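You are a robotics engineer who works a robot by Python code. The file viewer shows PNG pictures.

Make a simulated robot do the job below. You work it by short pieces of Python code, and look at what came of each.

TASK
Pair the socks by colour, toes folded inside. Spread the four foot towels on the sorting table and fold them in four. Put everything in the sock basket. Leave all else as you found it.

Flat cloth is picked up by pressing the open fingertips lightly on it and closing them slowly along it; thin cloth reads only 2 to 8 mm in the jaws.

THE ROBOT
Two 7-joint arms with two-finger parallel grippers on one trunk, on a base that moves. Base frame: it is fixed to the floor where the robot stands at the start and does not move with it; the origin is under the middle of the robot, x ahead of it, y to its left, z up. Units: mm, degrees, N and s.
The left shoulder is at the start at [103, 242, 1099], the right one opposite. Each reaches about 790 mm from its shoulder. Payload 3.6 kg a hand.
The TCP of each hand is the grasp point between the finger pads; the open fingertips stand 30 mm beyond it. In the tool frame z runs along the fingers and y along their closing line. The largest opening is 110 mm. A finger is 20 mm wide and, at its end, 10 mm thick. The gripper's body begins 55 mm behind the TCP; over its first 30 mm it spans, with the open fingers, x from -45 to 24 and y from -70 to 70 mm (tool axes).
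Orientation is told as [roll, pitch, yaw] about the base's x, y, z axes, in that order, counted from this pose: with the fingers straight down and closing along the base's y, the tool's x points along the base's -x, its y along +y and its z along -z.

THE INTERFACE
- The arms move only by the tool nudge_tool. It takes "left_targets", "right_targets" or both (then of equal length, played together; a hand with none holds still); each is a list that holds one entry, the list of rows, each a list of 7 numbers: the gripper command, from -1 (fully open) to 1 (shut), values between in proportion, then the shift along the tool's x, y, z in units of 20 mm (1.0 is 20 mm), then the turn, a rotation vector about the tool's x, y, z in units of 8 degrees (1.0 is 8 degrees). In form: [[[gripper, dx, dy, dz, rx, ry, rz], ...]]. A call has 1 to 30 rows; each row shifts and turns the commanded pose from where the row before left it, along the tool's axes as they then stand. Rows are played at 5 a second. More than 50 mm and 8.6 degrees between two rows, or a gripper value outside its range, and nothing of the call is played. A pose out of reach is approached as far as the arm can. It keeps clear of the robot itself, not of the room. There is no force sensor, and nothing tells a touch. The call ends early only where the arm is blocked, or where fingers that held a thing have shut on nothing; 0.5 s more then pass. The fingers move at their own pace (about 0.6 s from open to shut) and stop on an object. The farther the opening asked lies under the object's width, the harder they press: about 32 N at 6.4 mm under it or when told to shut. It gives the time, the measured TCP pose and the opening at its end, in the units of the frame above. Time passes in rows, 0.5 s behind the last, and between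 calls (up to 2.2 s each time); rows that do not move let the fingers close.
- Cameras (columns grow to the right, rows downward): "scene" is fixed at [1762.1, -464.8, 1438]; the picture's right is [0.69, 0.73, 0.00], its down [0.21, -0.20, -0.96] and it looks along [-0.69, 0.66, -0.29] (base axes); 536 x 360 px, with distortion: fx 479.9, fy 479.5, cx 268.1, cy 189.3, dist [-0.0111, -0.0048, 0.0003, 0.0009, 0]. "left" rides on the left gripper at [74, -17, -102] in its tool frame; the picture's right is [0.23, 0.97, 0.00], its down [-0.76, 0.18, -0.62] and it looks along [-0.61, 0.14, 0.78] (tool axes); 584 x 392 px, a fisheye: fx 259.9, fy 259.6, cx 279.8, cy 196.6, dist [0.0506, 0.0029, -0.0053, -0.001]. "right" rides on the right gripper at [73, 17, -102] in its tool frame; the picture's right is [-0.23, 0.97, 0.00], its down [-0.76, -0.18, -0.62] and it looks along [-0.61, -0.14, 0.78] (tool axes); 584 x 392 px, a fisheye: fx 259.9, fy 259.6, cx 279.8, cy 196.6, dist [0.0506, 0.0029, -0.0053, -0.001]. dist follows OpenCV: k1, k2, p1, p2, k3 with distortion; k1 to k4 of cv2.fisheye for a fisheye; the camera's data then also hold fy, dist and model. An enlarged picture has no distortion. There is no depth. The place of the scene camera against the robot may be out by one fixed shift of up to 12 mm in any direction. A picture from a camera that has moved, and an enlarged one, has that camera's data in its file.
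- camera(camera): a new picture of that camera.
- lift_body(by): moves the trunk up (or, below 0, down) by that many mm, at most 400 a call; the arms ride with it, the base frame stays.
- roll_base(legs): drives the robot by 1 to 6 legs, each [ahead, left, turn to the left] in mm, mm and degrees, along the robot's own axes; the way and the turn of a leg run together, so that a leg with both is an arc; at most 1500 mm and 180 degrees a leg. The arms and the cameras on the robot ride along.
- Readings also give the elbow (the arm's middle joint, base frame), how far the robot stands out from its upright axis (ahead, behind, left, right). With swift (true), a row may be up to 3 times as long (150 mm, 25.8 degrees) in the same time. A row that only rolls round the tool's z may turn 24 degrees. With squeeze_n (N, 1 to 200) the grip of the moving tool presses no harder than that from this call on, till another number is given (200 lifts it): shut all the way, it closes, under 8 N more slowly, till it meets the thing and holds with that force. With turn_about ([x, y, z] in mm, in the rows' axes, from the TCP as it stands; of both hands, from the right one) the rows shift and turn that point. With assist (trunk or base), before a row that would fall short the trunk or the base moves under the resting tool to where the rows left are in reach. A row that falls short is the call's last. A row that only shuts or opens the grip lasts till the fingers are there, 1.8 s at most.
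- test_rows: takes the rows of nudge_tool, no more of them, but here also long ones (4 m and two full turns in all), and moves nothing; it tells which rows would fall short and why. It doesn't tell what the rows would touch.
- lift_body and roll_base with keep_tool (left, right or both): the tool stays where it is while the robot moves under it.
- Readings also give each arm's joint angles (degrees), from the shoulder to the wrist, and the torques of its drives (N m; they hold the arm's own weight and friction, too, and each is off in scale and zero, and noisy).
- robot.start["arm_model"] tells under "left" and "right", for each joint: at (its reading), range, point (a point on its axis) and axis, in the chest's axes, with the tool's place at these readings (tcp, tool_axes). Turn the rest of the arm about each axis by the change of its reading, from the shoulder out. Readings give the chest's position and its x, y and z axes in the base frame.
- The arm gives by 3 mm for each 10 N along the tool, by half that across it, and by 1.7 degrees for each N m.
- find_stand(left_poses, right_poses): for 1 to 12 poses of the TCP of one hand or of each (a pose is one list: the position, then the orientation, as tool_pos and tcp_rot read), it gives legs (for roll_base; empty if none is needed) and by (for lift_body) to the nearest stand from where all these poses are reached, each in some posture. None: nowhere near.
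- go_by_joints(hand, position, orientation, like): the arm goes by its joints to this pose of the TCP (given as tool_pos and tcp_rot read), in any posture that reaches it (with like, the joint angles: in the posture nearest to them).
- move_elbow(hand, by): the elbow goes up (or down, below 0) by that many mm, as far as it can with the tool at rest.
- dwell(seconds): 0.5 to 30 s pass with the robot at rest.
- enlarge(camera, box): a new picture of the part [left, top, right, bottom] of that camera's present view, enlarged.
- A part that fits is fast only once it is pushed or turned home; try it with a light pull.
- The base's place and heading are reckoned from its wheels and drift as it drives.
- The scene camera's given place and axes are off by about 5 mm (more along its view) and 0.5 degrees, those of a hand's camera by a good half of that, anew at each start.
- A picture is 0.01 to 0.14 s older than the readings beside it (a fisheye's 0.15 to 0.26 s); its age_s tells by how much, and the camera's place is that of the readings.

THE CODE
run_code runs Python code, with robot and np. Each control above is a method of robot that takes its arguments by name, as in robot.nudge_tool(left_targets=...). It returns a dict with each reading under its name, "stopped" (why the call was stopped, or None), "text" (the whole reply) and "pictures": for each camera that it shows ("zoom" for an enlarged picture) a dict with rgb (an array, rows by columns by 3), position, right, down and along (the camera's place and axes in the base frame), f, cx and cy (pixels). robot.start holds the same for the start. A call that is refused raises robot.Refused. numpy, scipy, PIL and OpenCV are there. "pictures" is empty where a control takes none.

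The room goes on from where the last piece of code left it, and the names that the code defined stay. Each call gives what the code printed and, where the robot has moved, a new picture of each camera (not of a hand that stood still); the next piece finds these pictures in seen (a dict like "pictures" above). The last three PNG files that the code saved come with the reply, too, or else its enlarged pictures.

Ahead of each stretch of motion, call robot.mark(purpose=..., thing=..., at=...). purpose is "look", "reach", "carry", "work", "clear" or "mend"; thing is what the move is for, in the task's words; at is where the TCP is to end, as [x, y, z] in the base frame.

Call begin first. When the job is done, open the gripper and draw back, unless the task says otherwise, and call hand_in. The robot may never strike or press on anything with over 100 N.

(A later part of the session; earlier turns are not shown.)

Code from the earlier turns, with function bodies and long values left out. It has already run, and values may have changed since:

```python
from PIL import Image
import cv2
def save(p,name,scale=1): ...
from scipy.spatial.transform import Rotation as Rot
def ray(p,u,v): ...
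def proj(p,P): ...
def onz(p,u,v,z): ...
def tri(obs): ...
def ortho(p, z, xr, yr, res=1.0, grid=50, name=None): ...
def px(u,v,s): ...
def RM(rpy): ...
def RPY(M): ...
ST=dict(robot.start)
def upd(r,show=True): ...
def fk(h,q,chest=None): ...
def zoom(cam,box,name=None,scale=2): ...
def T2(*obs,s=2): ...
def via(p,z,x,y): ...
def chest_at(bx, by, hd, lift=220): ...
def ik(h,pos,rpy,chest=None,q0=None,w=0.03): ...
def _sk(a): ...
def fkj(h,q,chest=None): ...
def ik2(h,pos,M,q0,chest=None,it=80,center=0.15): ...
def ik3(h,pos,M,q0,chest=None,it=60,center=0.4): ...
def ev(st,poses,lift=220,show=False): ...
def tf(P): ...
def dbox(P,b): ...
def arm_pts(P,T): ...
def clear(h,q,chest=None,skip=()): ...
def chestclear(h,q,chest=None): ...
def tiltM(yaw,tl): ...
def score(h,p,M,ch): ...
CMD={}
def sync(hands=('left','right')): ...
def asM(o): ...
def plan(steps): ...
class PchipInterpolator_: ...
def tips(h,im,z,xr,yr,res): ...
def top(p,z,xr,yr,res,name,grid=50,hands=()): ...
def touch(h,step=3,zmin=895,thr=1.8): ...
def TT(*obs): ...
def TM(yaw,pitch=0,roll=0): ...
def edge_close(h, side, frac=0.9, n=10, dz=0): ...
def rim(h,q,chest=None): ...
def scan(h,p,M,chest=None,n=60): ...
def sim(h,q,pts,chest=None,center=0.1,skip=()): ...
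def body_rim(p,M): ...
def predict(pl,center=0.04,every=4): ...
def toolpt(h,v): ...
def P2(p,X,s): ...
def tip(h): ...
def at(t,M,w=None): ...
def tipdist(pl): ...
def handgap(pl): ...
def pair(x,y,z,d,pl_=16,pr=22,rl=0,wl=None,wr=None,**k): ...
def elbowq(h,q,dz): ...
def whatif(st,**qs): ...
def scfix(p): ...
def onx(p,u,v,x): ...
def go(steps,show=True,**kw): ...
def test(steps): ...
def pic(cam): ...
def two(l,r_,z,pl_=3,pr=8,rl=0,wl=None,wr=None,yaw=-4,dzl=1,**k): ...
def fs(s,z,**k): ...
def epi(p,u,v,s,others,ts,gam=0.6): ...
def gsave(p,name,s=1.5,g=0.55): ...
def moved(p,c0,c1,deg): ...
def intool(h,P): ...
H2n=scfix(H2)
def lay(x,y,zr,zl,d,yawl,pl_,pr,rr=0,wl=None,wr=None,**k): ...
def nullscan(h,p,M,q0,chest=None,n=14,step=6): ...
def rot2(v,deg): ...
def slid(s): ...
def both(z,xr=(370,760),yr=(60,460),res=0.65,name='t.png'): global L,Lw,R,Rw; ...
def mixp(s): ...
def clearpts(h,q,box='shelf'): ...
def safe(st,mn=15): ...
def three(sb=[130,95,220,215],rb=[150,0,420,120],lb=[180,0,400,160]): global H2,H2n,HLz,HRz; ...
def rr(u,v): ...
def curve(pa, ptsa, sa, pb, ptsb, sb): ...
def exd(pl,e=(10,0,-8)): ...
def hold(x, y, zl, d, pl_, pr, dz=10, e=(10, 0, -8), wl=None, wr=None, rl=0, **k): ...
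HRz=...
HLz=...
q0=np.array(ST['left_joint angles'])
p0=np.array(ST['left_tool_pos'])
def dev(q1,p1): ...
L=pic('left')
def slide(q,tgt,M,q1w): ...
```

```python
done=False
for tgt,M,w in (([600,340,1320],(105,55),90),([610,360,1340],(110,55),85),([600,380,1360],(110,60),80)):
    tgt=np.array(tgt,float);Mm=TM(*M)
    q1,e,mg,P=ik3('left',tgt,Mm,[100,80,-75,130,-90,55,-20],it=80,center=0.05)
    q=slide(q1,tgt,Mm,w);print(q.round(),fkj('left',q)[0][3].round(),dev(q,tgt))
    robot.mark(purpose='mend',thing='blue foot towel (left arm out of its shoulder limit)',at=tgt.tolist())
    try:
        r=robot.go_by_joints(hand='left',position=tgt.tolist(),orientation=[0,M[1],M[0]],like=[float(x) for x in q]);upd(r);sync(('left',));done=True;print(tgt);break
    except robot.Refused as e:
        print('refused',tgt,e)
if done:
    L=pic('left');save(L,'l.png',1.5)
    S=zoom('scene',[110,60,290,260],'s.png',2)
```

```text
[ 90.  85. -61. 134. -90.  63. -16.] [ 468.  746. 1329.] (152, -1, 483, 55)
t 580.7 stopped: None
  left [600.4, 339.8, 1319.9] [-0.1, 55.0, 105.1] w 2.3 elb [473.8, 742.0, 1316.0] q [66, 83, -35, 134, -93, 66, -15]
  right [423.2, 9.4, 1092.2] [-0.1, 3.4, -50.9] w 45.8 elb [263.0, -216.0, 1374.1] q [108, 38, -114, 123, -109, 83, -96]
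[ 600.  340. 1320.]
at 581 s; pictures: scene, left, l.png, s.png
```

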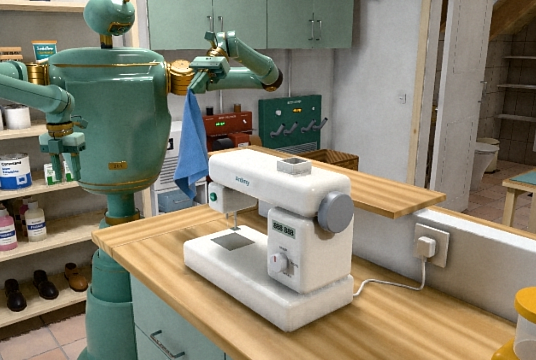

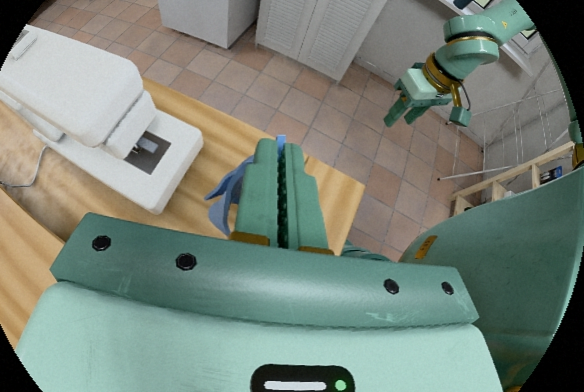

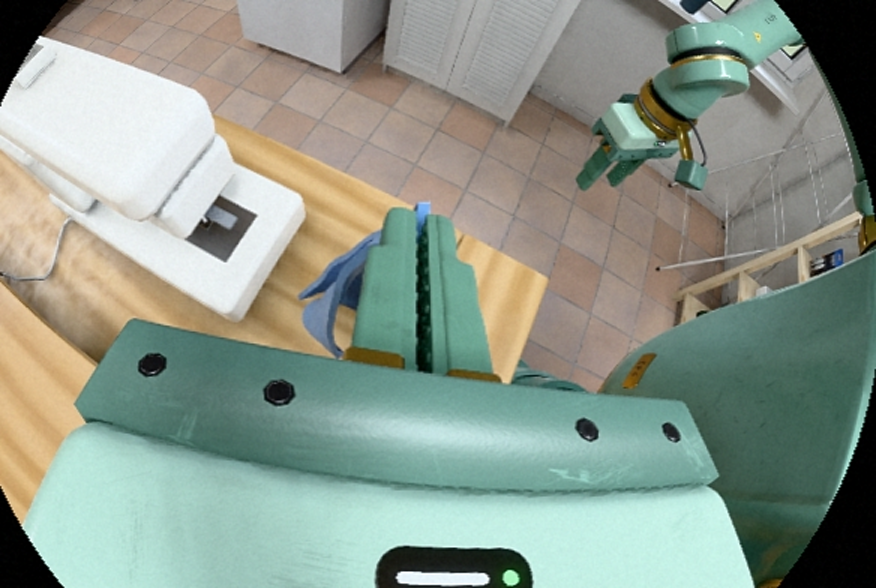

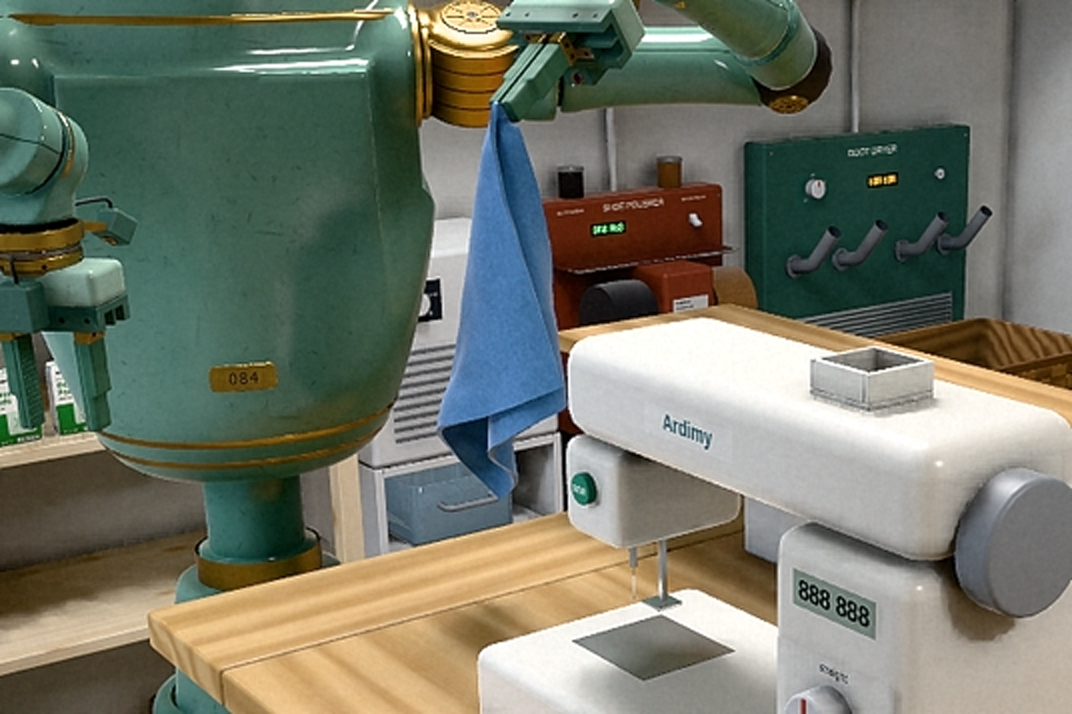

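```python
q=np.array(ST['left_joint angles'],float);p=np.array(ST['left_tool_pos']);M=RM(ST['left_tcp_rot'])
for hd in np.linspace(-24.2,-3.3,6):
    q,e,mg,P=ik3('left',p,M,q,chest=chest_at(160,276,hd),it=10,center=0.02);print(round(hd),q.round(),round(mg),P[3].round())
robot.mark(purpose='carry',thing='blue foot towel',at=[600,340,1320])
hd=ST['robot x, y, heading'][2]
r=robot.roll_base(legs=[[0,0,-3.3-hd]],keep_tool='left');upd(r);sync()
print(ST['robot x, y, heading'],ST['chest position'],CMD['left']['w'],CMD['right']['w'],'cut' in r['text'])
L=pic('left');save(L,'l.png',1.5)
R=pic('right');save(R,'r.png',1.5)
S=zoom('scene',[110,60,290,260],'s.png',2)
```

```text
-24 [ 64.  86. -35. 135. -90.  64. -16.] 9 [ 466.  743. 1325.]
-20 [ 66.  75. -36. 132. -97.  71. -17.] 12 [ 475.  735. 1300.]
-16 [  70.   67.  -39.  129. -101.   75.  -19.] 15 [ 476.  728. 1287.]
-12 [  72.   59.  -42.  125. -104.   77.  -21.] 19 [ 471.  722. 1280.]
-7 [  75.   53.  -45.  122. -105.   78.  -23.] 22 [ 464.  717. 1277.]
-3 [  77.   46.  -48.  118. -106.   79.  -25.] 26 [ 455.  713. 1276.]
t 584.7 stopped: None
  left [601.6, 330.9, 1319.9] [0.0, 55.0, 103.8] w 2.3 elb [464.1, 707.8, 1279.1] q [78, 46, -50, 117, -105, 78, -25]
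  right [499.6, 114.2, 1092.1] [-0.2, 3.4, -31.1] w 45.8 elb [423.9, -151.9, 1374.1] q [108, 38, -114, 123, -109, 83, -96]
[160.2, 280.3, -4.2] [179.8, 279.3, 1320.7] 0.0 44.0 False
at 586 s; pictures: scene, right, left, l.png, r.png, s.png
```

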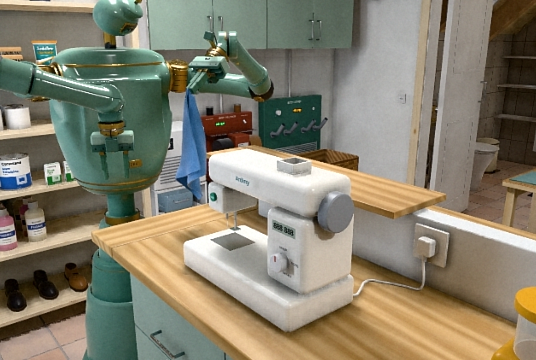

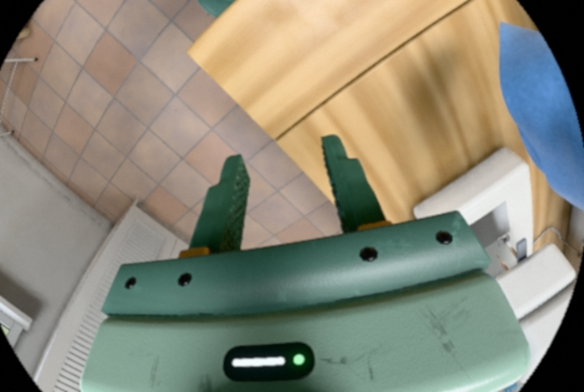

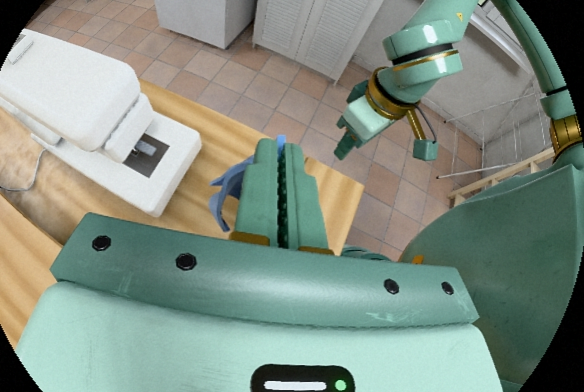

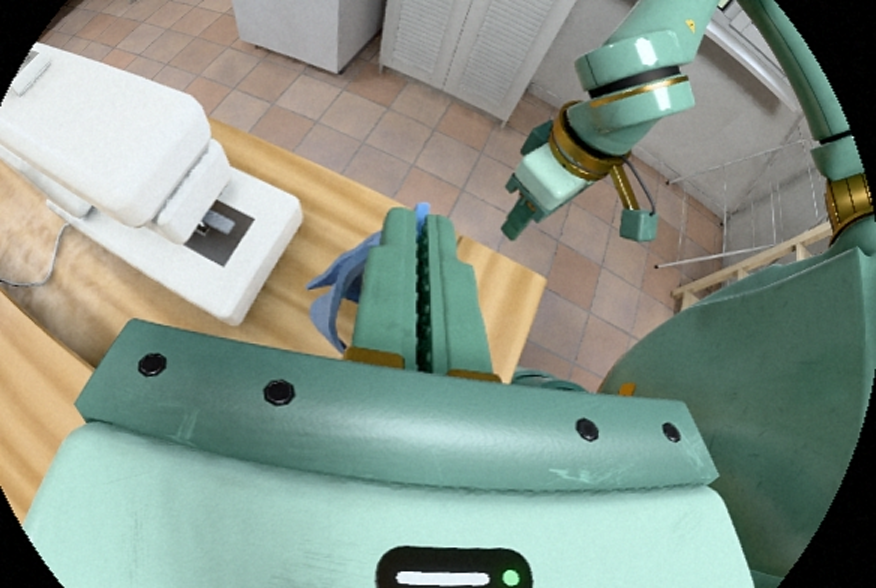

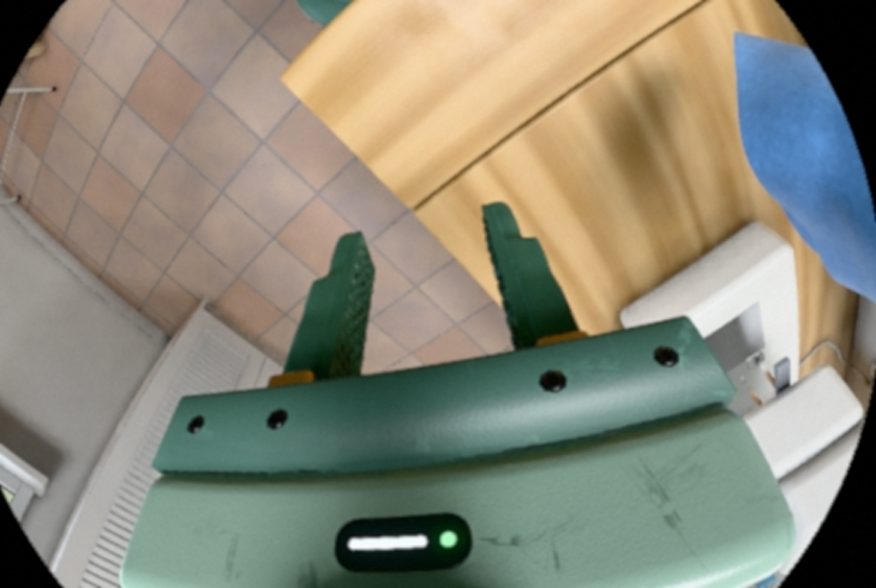

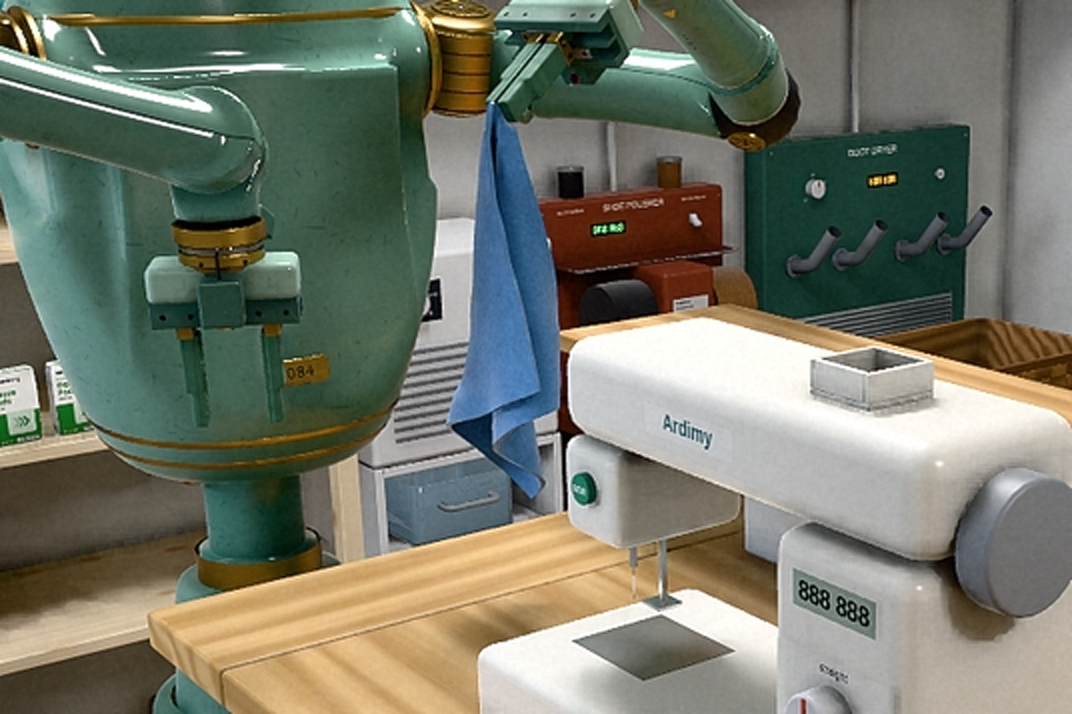

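```python
print('right corner',onz(R,*px(281,79,1.5),878).round(1),'seam',onz(R,*px(414,210,1.5),878).round(1),onz(R,*px(700,3,1.5),878).round(1))
print('left corner',onz(L,*px(546,280,1.5),878).round(1))
print(TT((R,281,79,1.5),(L,546,280,1.5)))
S0=pic('scene');print(S0['position'])
print('scene corner',onz(scfix(S0),92,233.5,878).round(1))
a=top(R,878,(330,850),(0,520),0.8,'tmp.png');b=top(L,878,(330,850),(0,520),0.8,'tmp.png');save(np.hstack([b,a]),'t.png')
```

```text
right corner [380.9  69.3 878. ] seam [539.6  62.5 878. ] [557.1 375.3 878. ]
left corner [379.6  73.8 878. ]
(array([377.4,  67.8, 869. ]), [1.9, 1.9])
[1762.1 -464.8 1438. ]
scene corner [410.   66.6 878. ]
at 586 s; pictures: tmp.png, t.png
```

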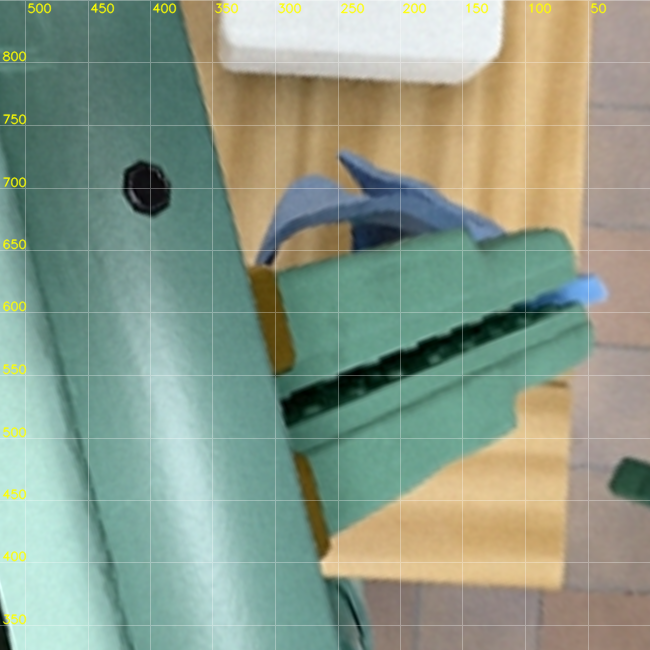

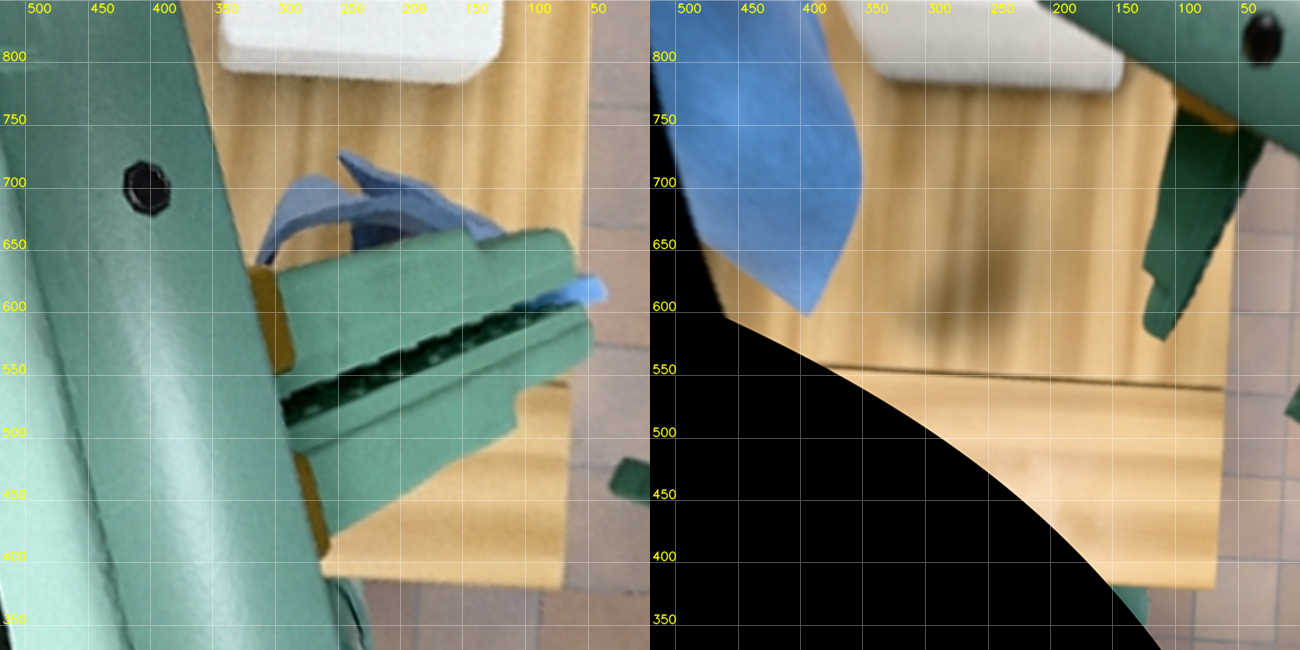

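```python
st=[dict(L=at([590,300,1270],TM(60,18,0),0),R=at([515,95,1062],TM(-62,28),40),v=26,va=6.5),
    dict(L=at([572,282,1238],TM(-10,0,0),0),R=at([535,95,1060],TM(-97,55),38),v=26,va=6.5)]
ok=safe(st);print(ok,handgap(plan(st)))
```

```text
left rows 21 clear (152, 'shelf', 0) chest 119 margin 27 err 0.0 end q [ 115   17  -91   95 -107  114 -145] elb [ 507.  563. 1431.]
right rows 21 clear (211, 'table', 21) chest 97 margin 21 err 0.0 end q [ 76  68 -95 114 -62  46 -85] elb [ 294. -252. 1275.]
every row is in reach
True 188.0
at 586 s; pictures: scene
```

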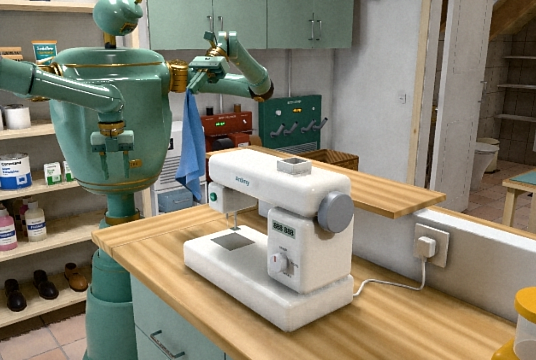

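```python
robot.mark(purpose='reach',thing='second corner of the blue foot towel',at=[532,70,1077])
go(st)
three([130,95,220,215],[150,0,420,150],[180,0,400,160])
```

```text
t 590.8 left [571.4, 282.0, 1267.9] [0.1, -0.1, -10.1] w 2.3 off [-0.6  0.  -0.1] q [115, 17, -92, 95, -106, 114, -145] elb [ 506.  563. 1434.] clear [247, 'head']
t 590.8 right [532.1, 70.1, 1076.6] [-0.1, 55.3, -97.1] w 39.8 off [ 0.1 -0.5 -0.6] q [75, 68, -94, 114, -62, 46, -85] elb [ 293. -252. 1274.] clear [211, 'table']
at 592 s; pictures: scene, right, left, h2.png, hr.png, hl.png
```

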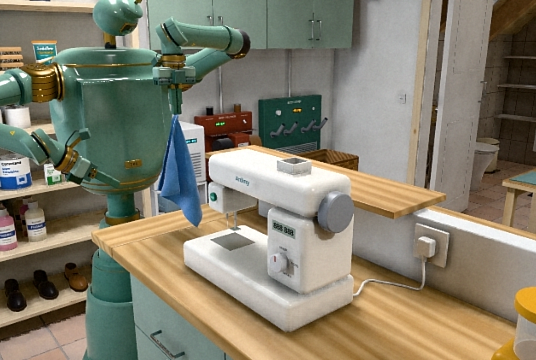

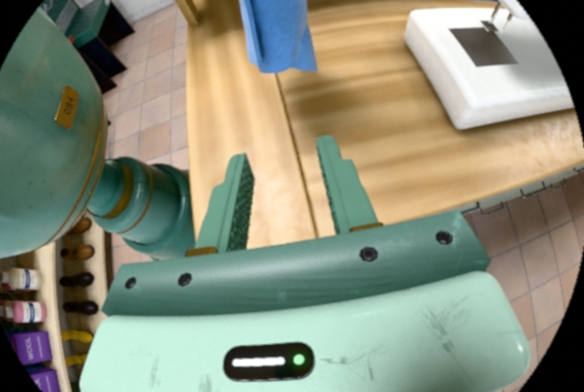

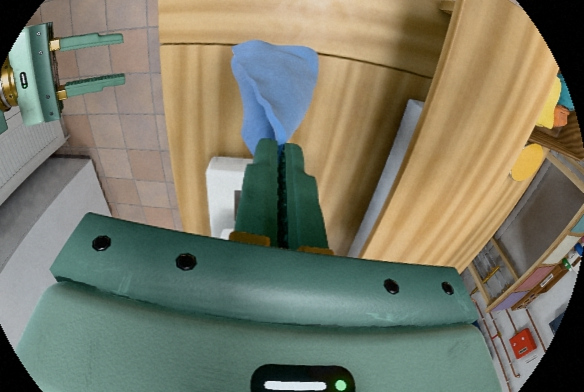

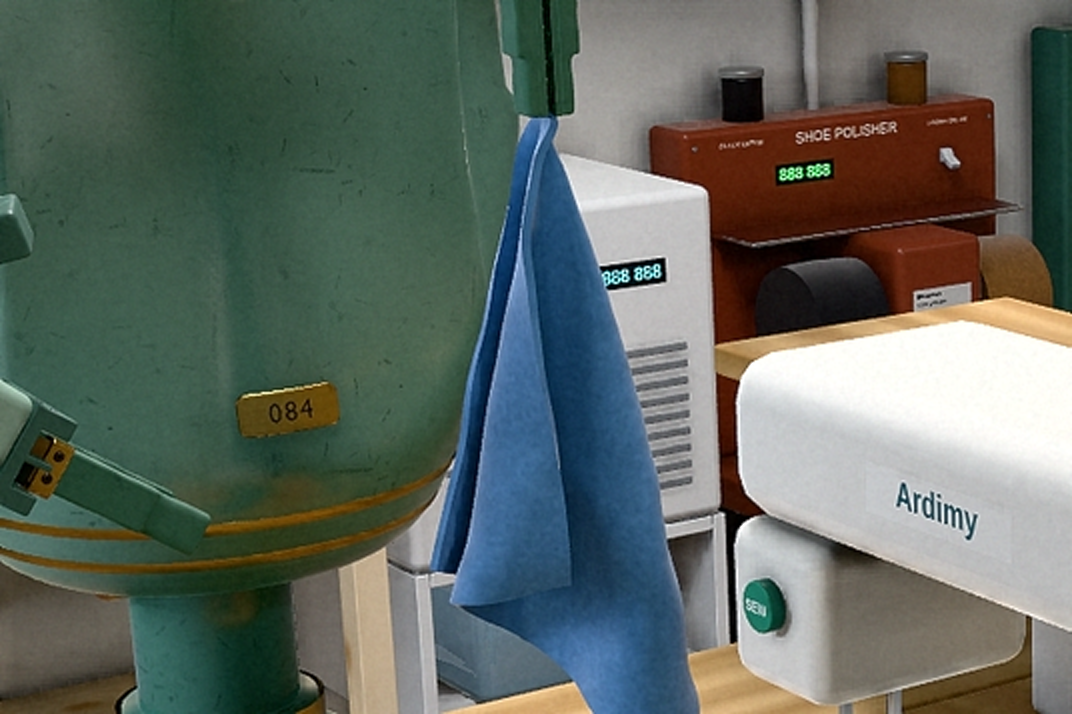

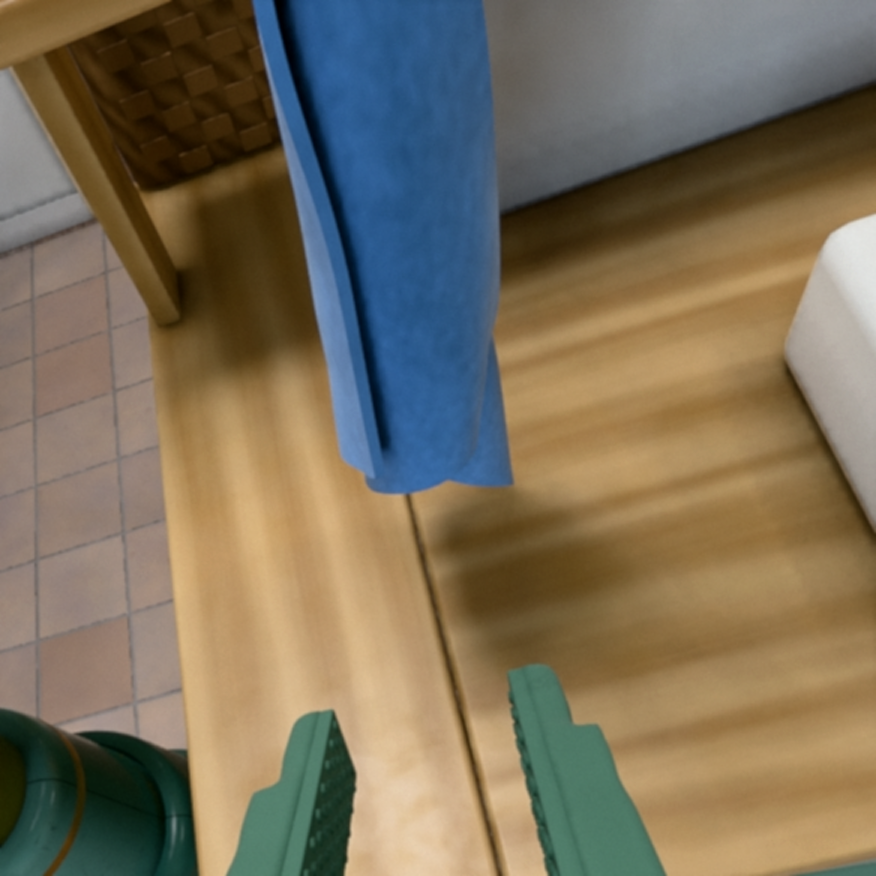

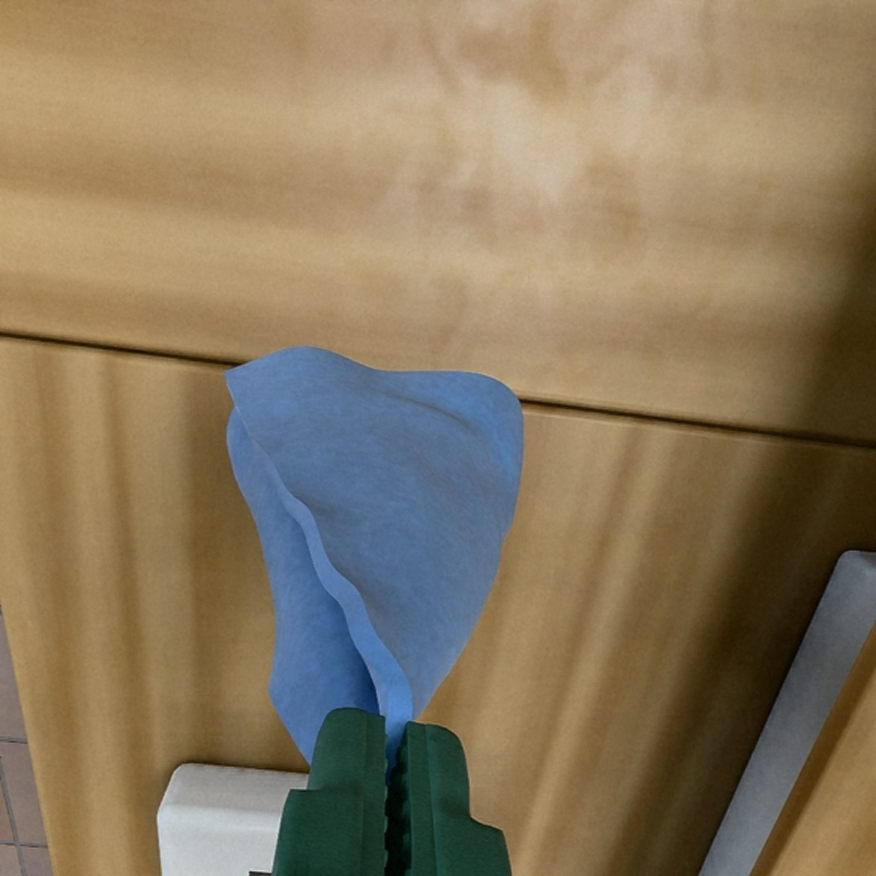

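```python
print('A L+S',TT((HLz,225,372,1.5),(H2n,432,572,2)))
print('A L+R',TT((HLz,225,372,1.5),(HRz,378,472,1.5)))
print('A R+S',TT((H2n,432,572,2),(HRz,378,472,1.5)))
print('edge')
curve(HRz,[(378,450),(355,330),(330,220),(295,100),(265,5)],1.5,H2n,[(432,572),(452,470),(470,370),(495,250),(520,135)],2)
print('hem')
curve(HLz,[(265,356),(305,347),(380,370),(480,373)],1.5,HRz,[(378,472),(360,470),(342,458),(335,420),(320,330),(300,220)],1.5)
print('lobe',TT((HLz,227,440,1.5),(H2n,451,600,2)), TT((HRz,400,493,1.5),(H2n,451,600,2)))
print('B',TT((HRz,513,486,1.5),(H2n,570,586,2)),TT((HLz,270,692,1.5),(H2n,570,586,2)))
Rw=zoom('right',[0,0,584,20]);gsave(Rw,'rw.png',1.5,0.9)
Sz=zoom('scene',[140,150,200,235]);gsave(Sz,'h2.png',2,0.8)
```

```text
A L+S (array([ 537.7,  221.6, 1008.9]), [4.4, 4.4])
A L+R (array([ 538.7,  218.6, 1012.1]), [3.6, 3.6])
A R+S (array([ 542.4,  223.5, 1009. ]), [0.6, 0.6])
edge
(378, 450) (array([ 544.7,  224.5, 1016.5]), [0.2, 0.2])
(355, 330) (array([ 548.7,  233. , 1053.2]), [0.2, 0.2])
(330, 220) (array([ 550.4,  239.3, 1078.6]), [0.1, 0.1])
(295, 100) (array([ 550.1,  245.9, 1101. ]), [0.0, 0.0])
(265, 5) (array([ 549.4,  250.7, 1115.5]), [0.1, 0.1])
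hem
(265, 356) (array([ 530.1,  233.3, 1010.5]), [0.7, 0.7])
(305, 347) (array([528.4, 247.2, 997.9]), [1.6, 1.6])
(380, 370) (array([ 532.5,  276. , 1000.2]), [0.0, 0.0])
(480, 373) (array([533. , 316.4, 982.9]), [0.0, 0.0])
lobe (array([ 561.4,  218.4, 1000.3]), [3.5, 3.5]) (array([548.5, 228.3, 993.3]), [2.2, 2.2])
B (array([599.6, 246.3, 990.2]), [25.5, 25.5]) (array([ 655.5,  231.8, 1026.5]), [0.1, 0.1])
at 592 s; pictures: rw.png, h2.png
```

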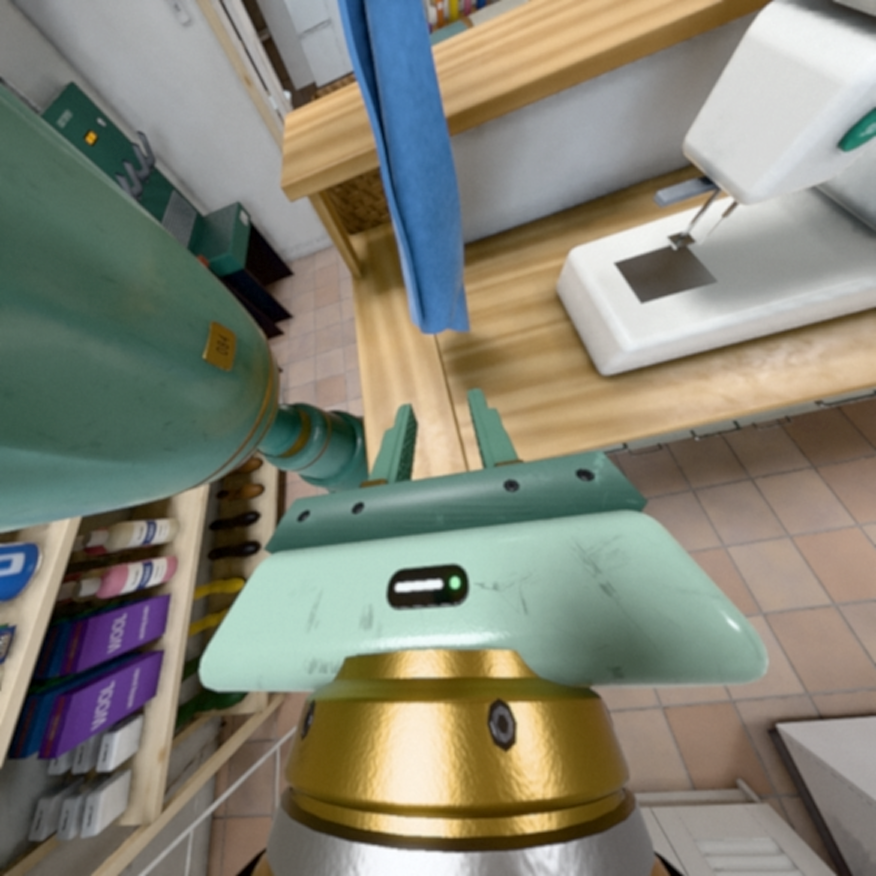

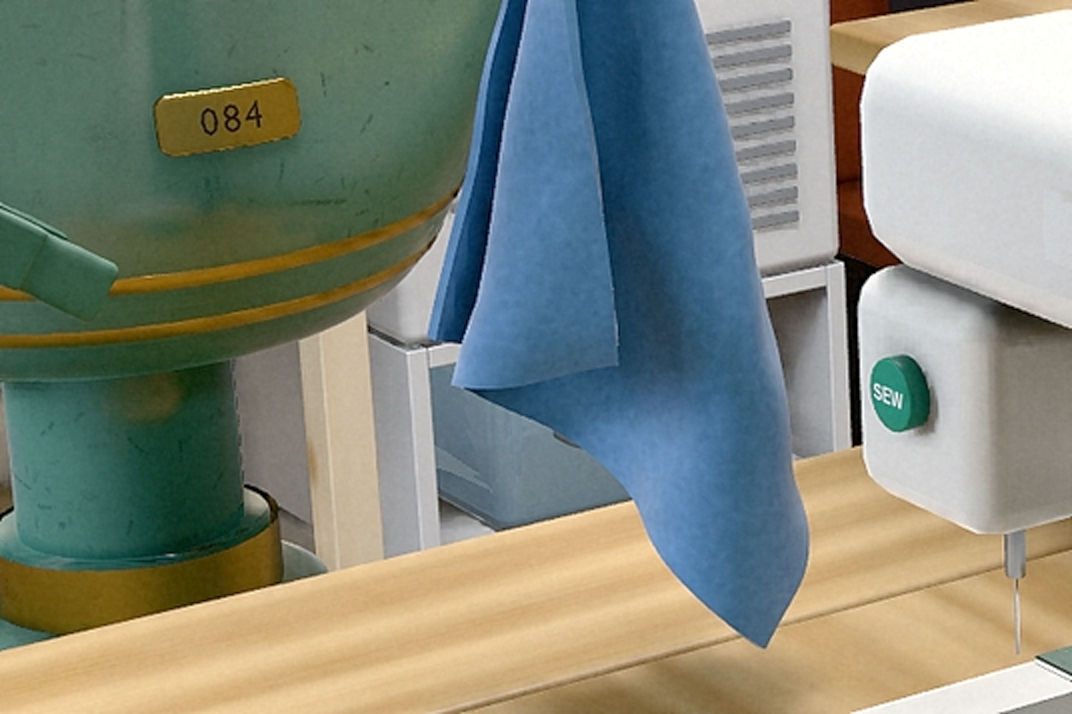

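```python
for y in (19.9,-19.9,29.9):
    for x in (10,-10): print(x,y,(proj(H2n,toolpt('right',[x,y,30]))*2).round())
print('left tip',(proj(H2n,toolpt('left',[0,0,30]))*2).round())
curve(H2n,[(451,600),(465,605),(490,603),(530,595),(570,586)],2,HRz,[(366,478),(372,490),(400,493),(425,490),(445,482),(470,455),(490,380),(498,300)],1.5)
R2=zoom('right',[225,10,320,90]);gsave(R2,'hr.png',1.5,0.6)
L2=zoom('left',[215,30,300,130]);gsave(L2,'hl.png',1.5,0.8)
```

```text
10 19.9 [198. 513.]
-10 19.9 [177. 552.]
10 -19.9 [168. 494.]
-10 -19.9 [148. 532.]
10 29.9 [206. 518.]
-10 29.9 [185. 557.]
left tip [537. 108.]
(451, 600) (array([537.3, 236.6, 990.7]), [0.0, 0.0])
(465, 605) (array([ 574.8,  222.3, 1000.1]), [0.0, 0.0])
(490, 603) (array([ 582.2,  232. , 1000.7]), [0.0, 0.0])
(530, 595) (array([ 592.3,  248.8, 1003.5]), [0.0, 0.0])
(570, 586) (array([ 600.1,  267. , 1005.9]), [0.1, 0.1])
at 592 s; pictures: hr.png, hl.png
```

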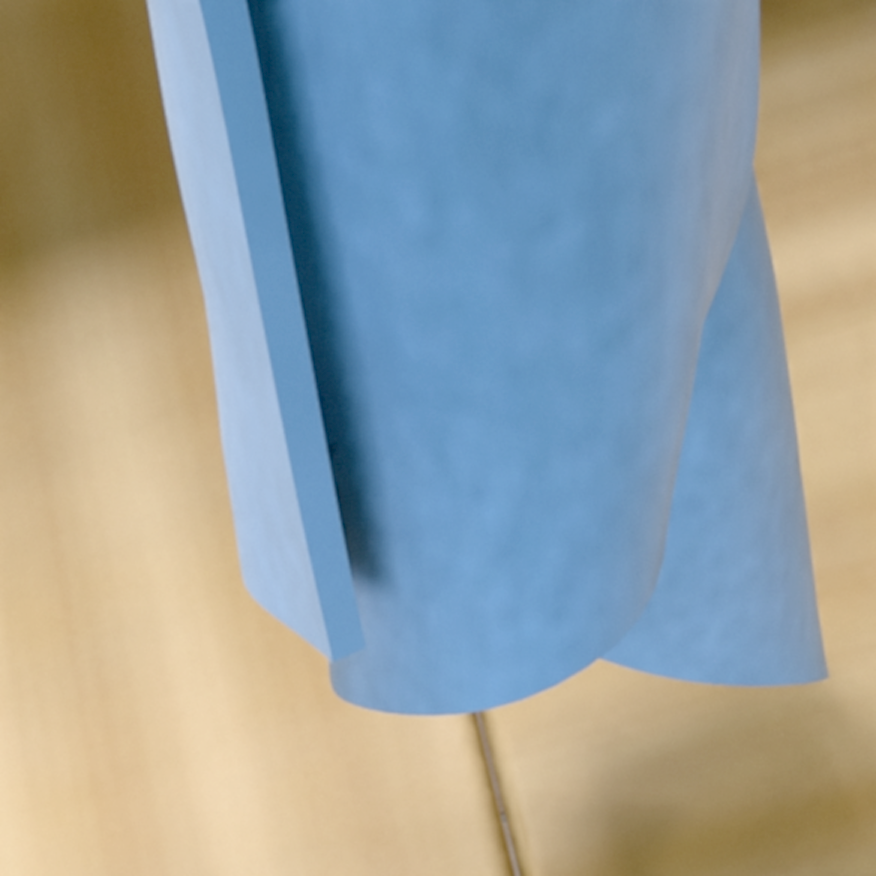

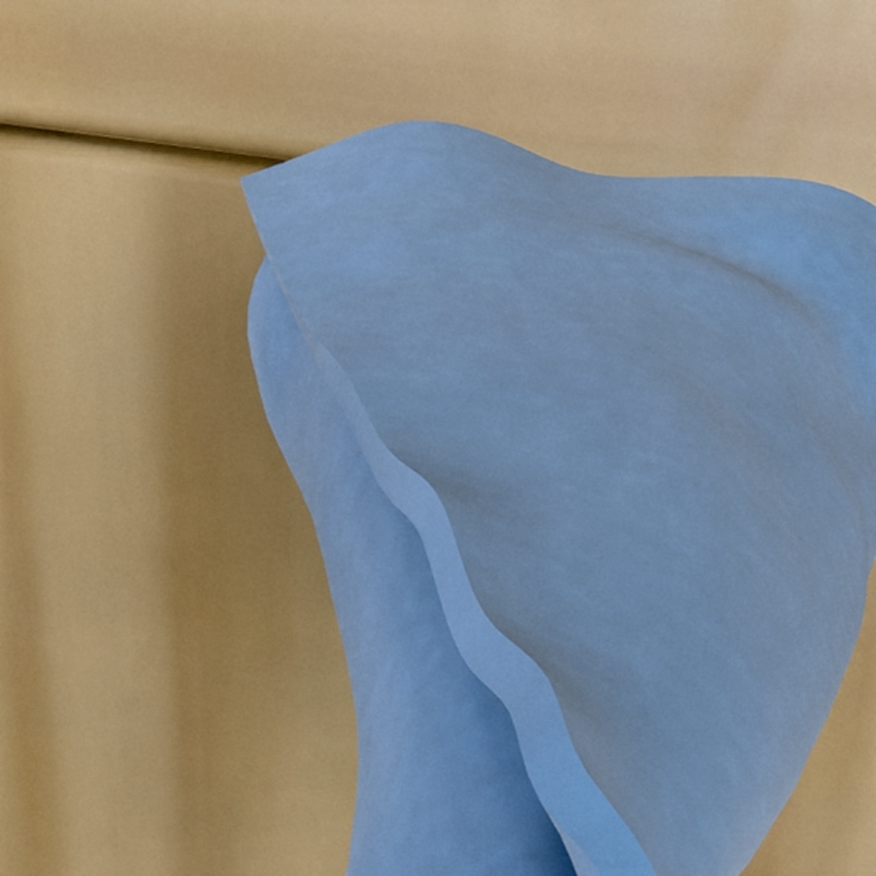

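```python
Sn=scfix(S)
print('A',TT((L,306,288,1.5),(Sn,541,388,2)))
print('lobe',TT((L,311,315,1.5),(Sn,558,405,2)))
im=cv2.resize(L['rgb'][130:250,190:310],None,fx=7,fy=7,interpolation=cv2.INTER_CUBIC);Image.fromarray((255*(im/255.)**0.7).astype(np.uint8)).save('a.png')
im=cv2.resize(S['rgb'][40:260,200:300],None,fx=4,fy=4,interpolation=cv2.INTER_CUBIC);Image.fromarray((255*(im/255.)**0.7).astype(np.uint8)).save('b.png')
top(HLz,1005,(500,640),(180,340),0.2,'t.png',grid=10)
```

```text
A (array([ 679.5,  293.9, 1092.2]), [4.5, 4.5])
lobe (array([ 669.3,  313.7, 1072.6]), [1.8, 1.8])
at 592 s; pictures: a.png, b.png, t.png
```

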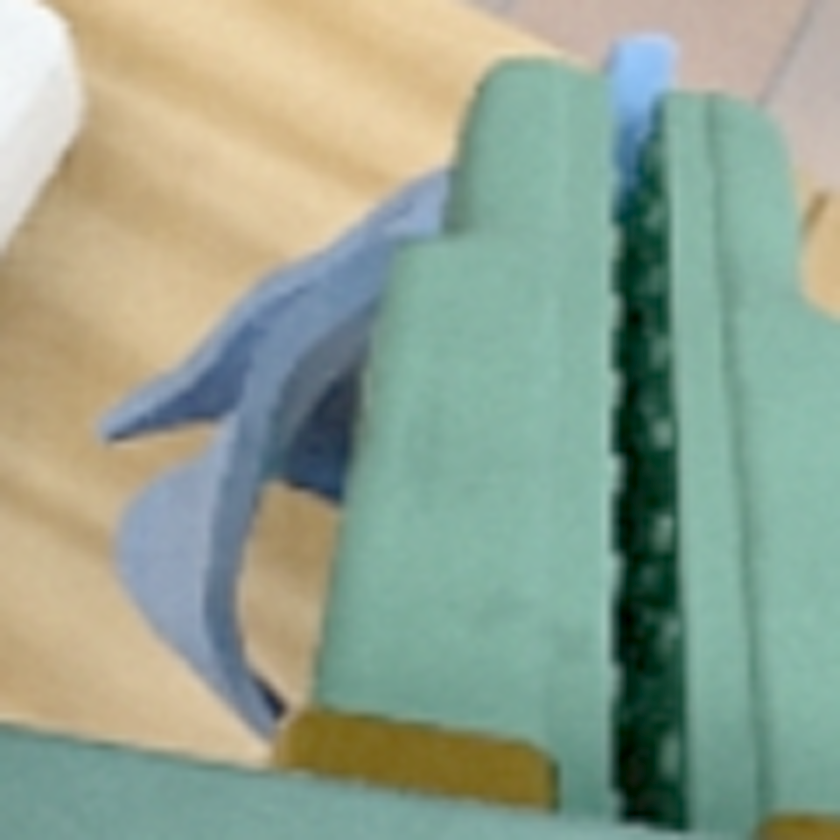

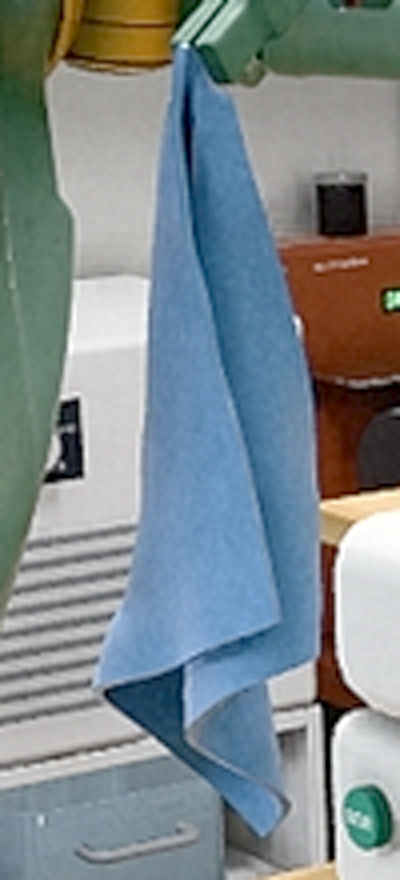

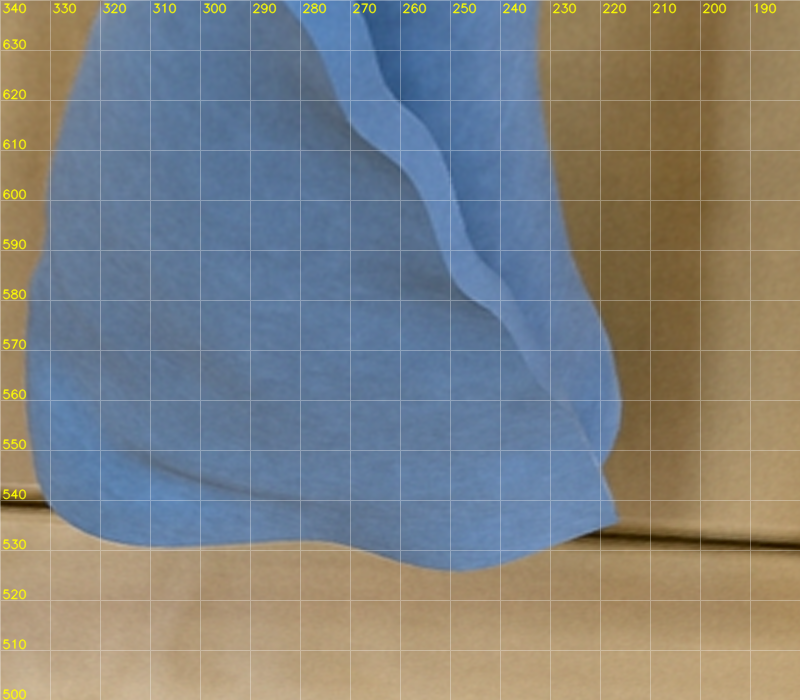

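```python
n_=np.array([0.949,0.253,-0.190]);n_/=np.linalg.norm(n_)
a_=np.cross([0,0,1.],n_);a_/=np.linalg.norm(a_)
d_=np.cross(a_,n_);d_*=-np.sign(d_[2])
z_=0.819*a_+0.574*d_;z_/=np.linalg.norm(z_)
Mg=np.stack([np.cross(n_,z_),n_,z_],1)
E=np.array([545.5,228.5,1040]);G=E-14.9*n_+2*a_
print(a_.round(2),Rot.from_matrix(Mg@RM([0,0,0]).T).as_euler('xyz',degrees=True).round(1),G.round(1))
st=[dict(R=(G-52*a_,Mg,38),v=20,va=5)]
if safe(st):
    robot.mark(purpose='reach',thing='second corner of the blue foot towel',at=G.round().tolist())
    go(st)
    three([140,140,200,215],[220,40,380,190],[200,20,340,150])
```

```text
[-0.26  0.97  0.  ] [-18.6  53.5 -90.2] [ 530.8  226.7 1042.8]
right rows 6 clear (162, 'table', 6) chest 202 margin 30 err 0.0 end q [ 76  41 -97  93 -63  67 -94] elb [ 410. -162. 1242.]
every row is in reach
t 593.5 right [544.7, 177.1, 1043.4] [-18.6, 53.6, -90.2] w 39.8 off [0.5 0.7 0.6] q [77, 41, -98, 93, -62, 66, -95] elb [ 411. -162. 1246.] clear [163, 'table']
at 595 s; pictures: scene, right, h2.png, hr.png, hl.png
```

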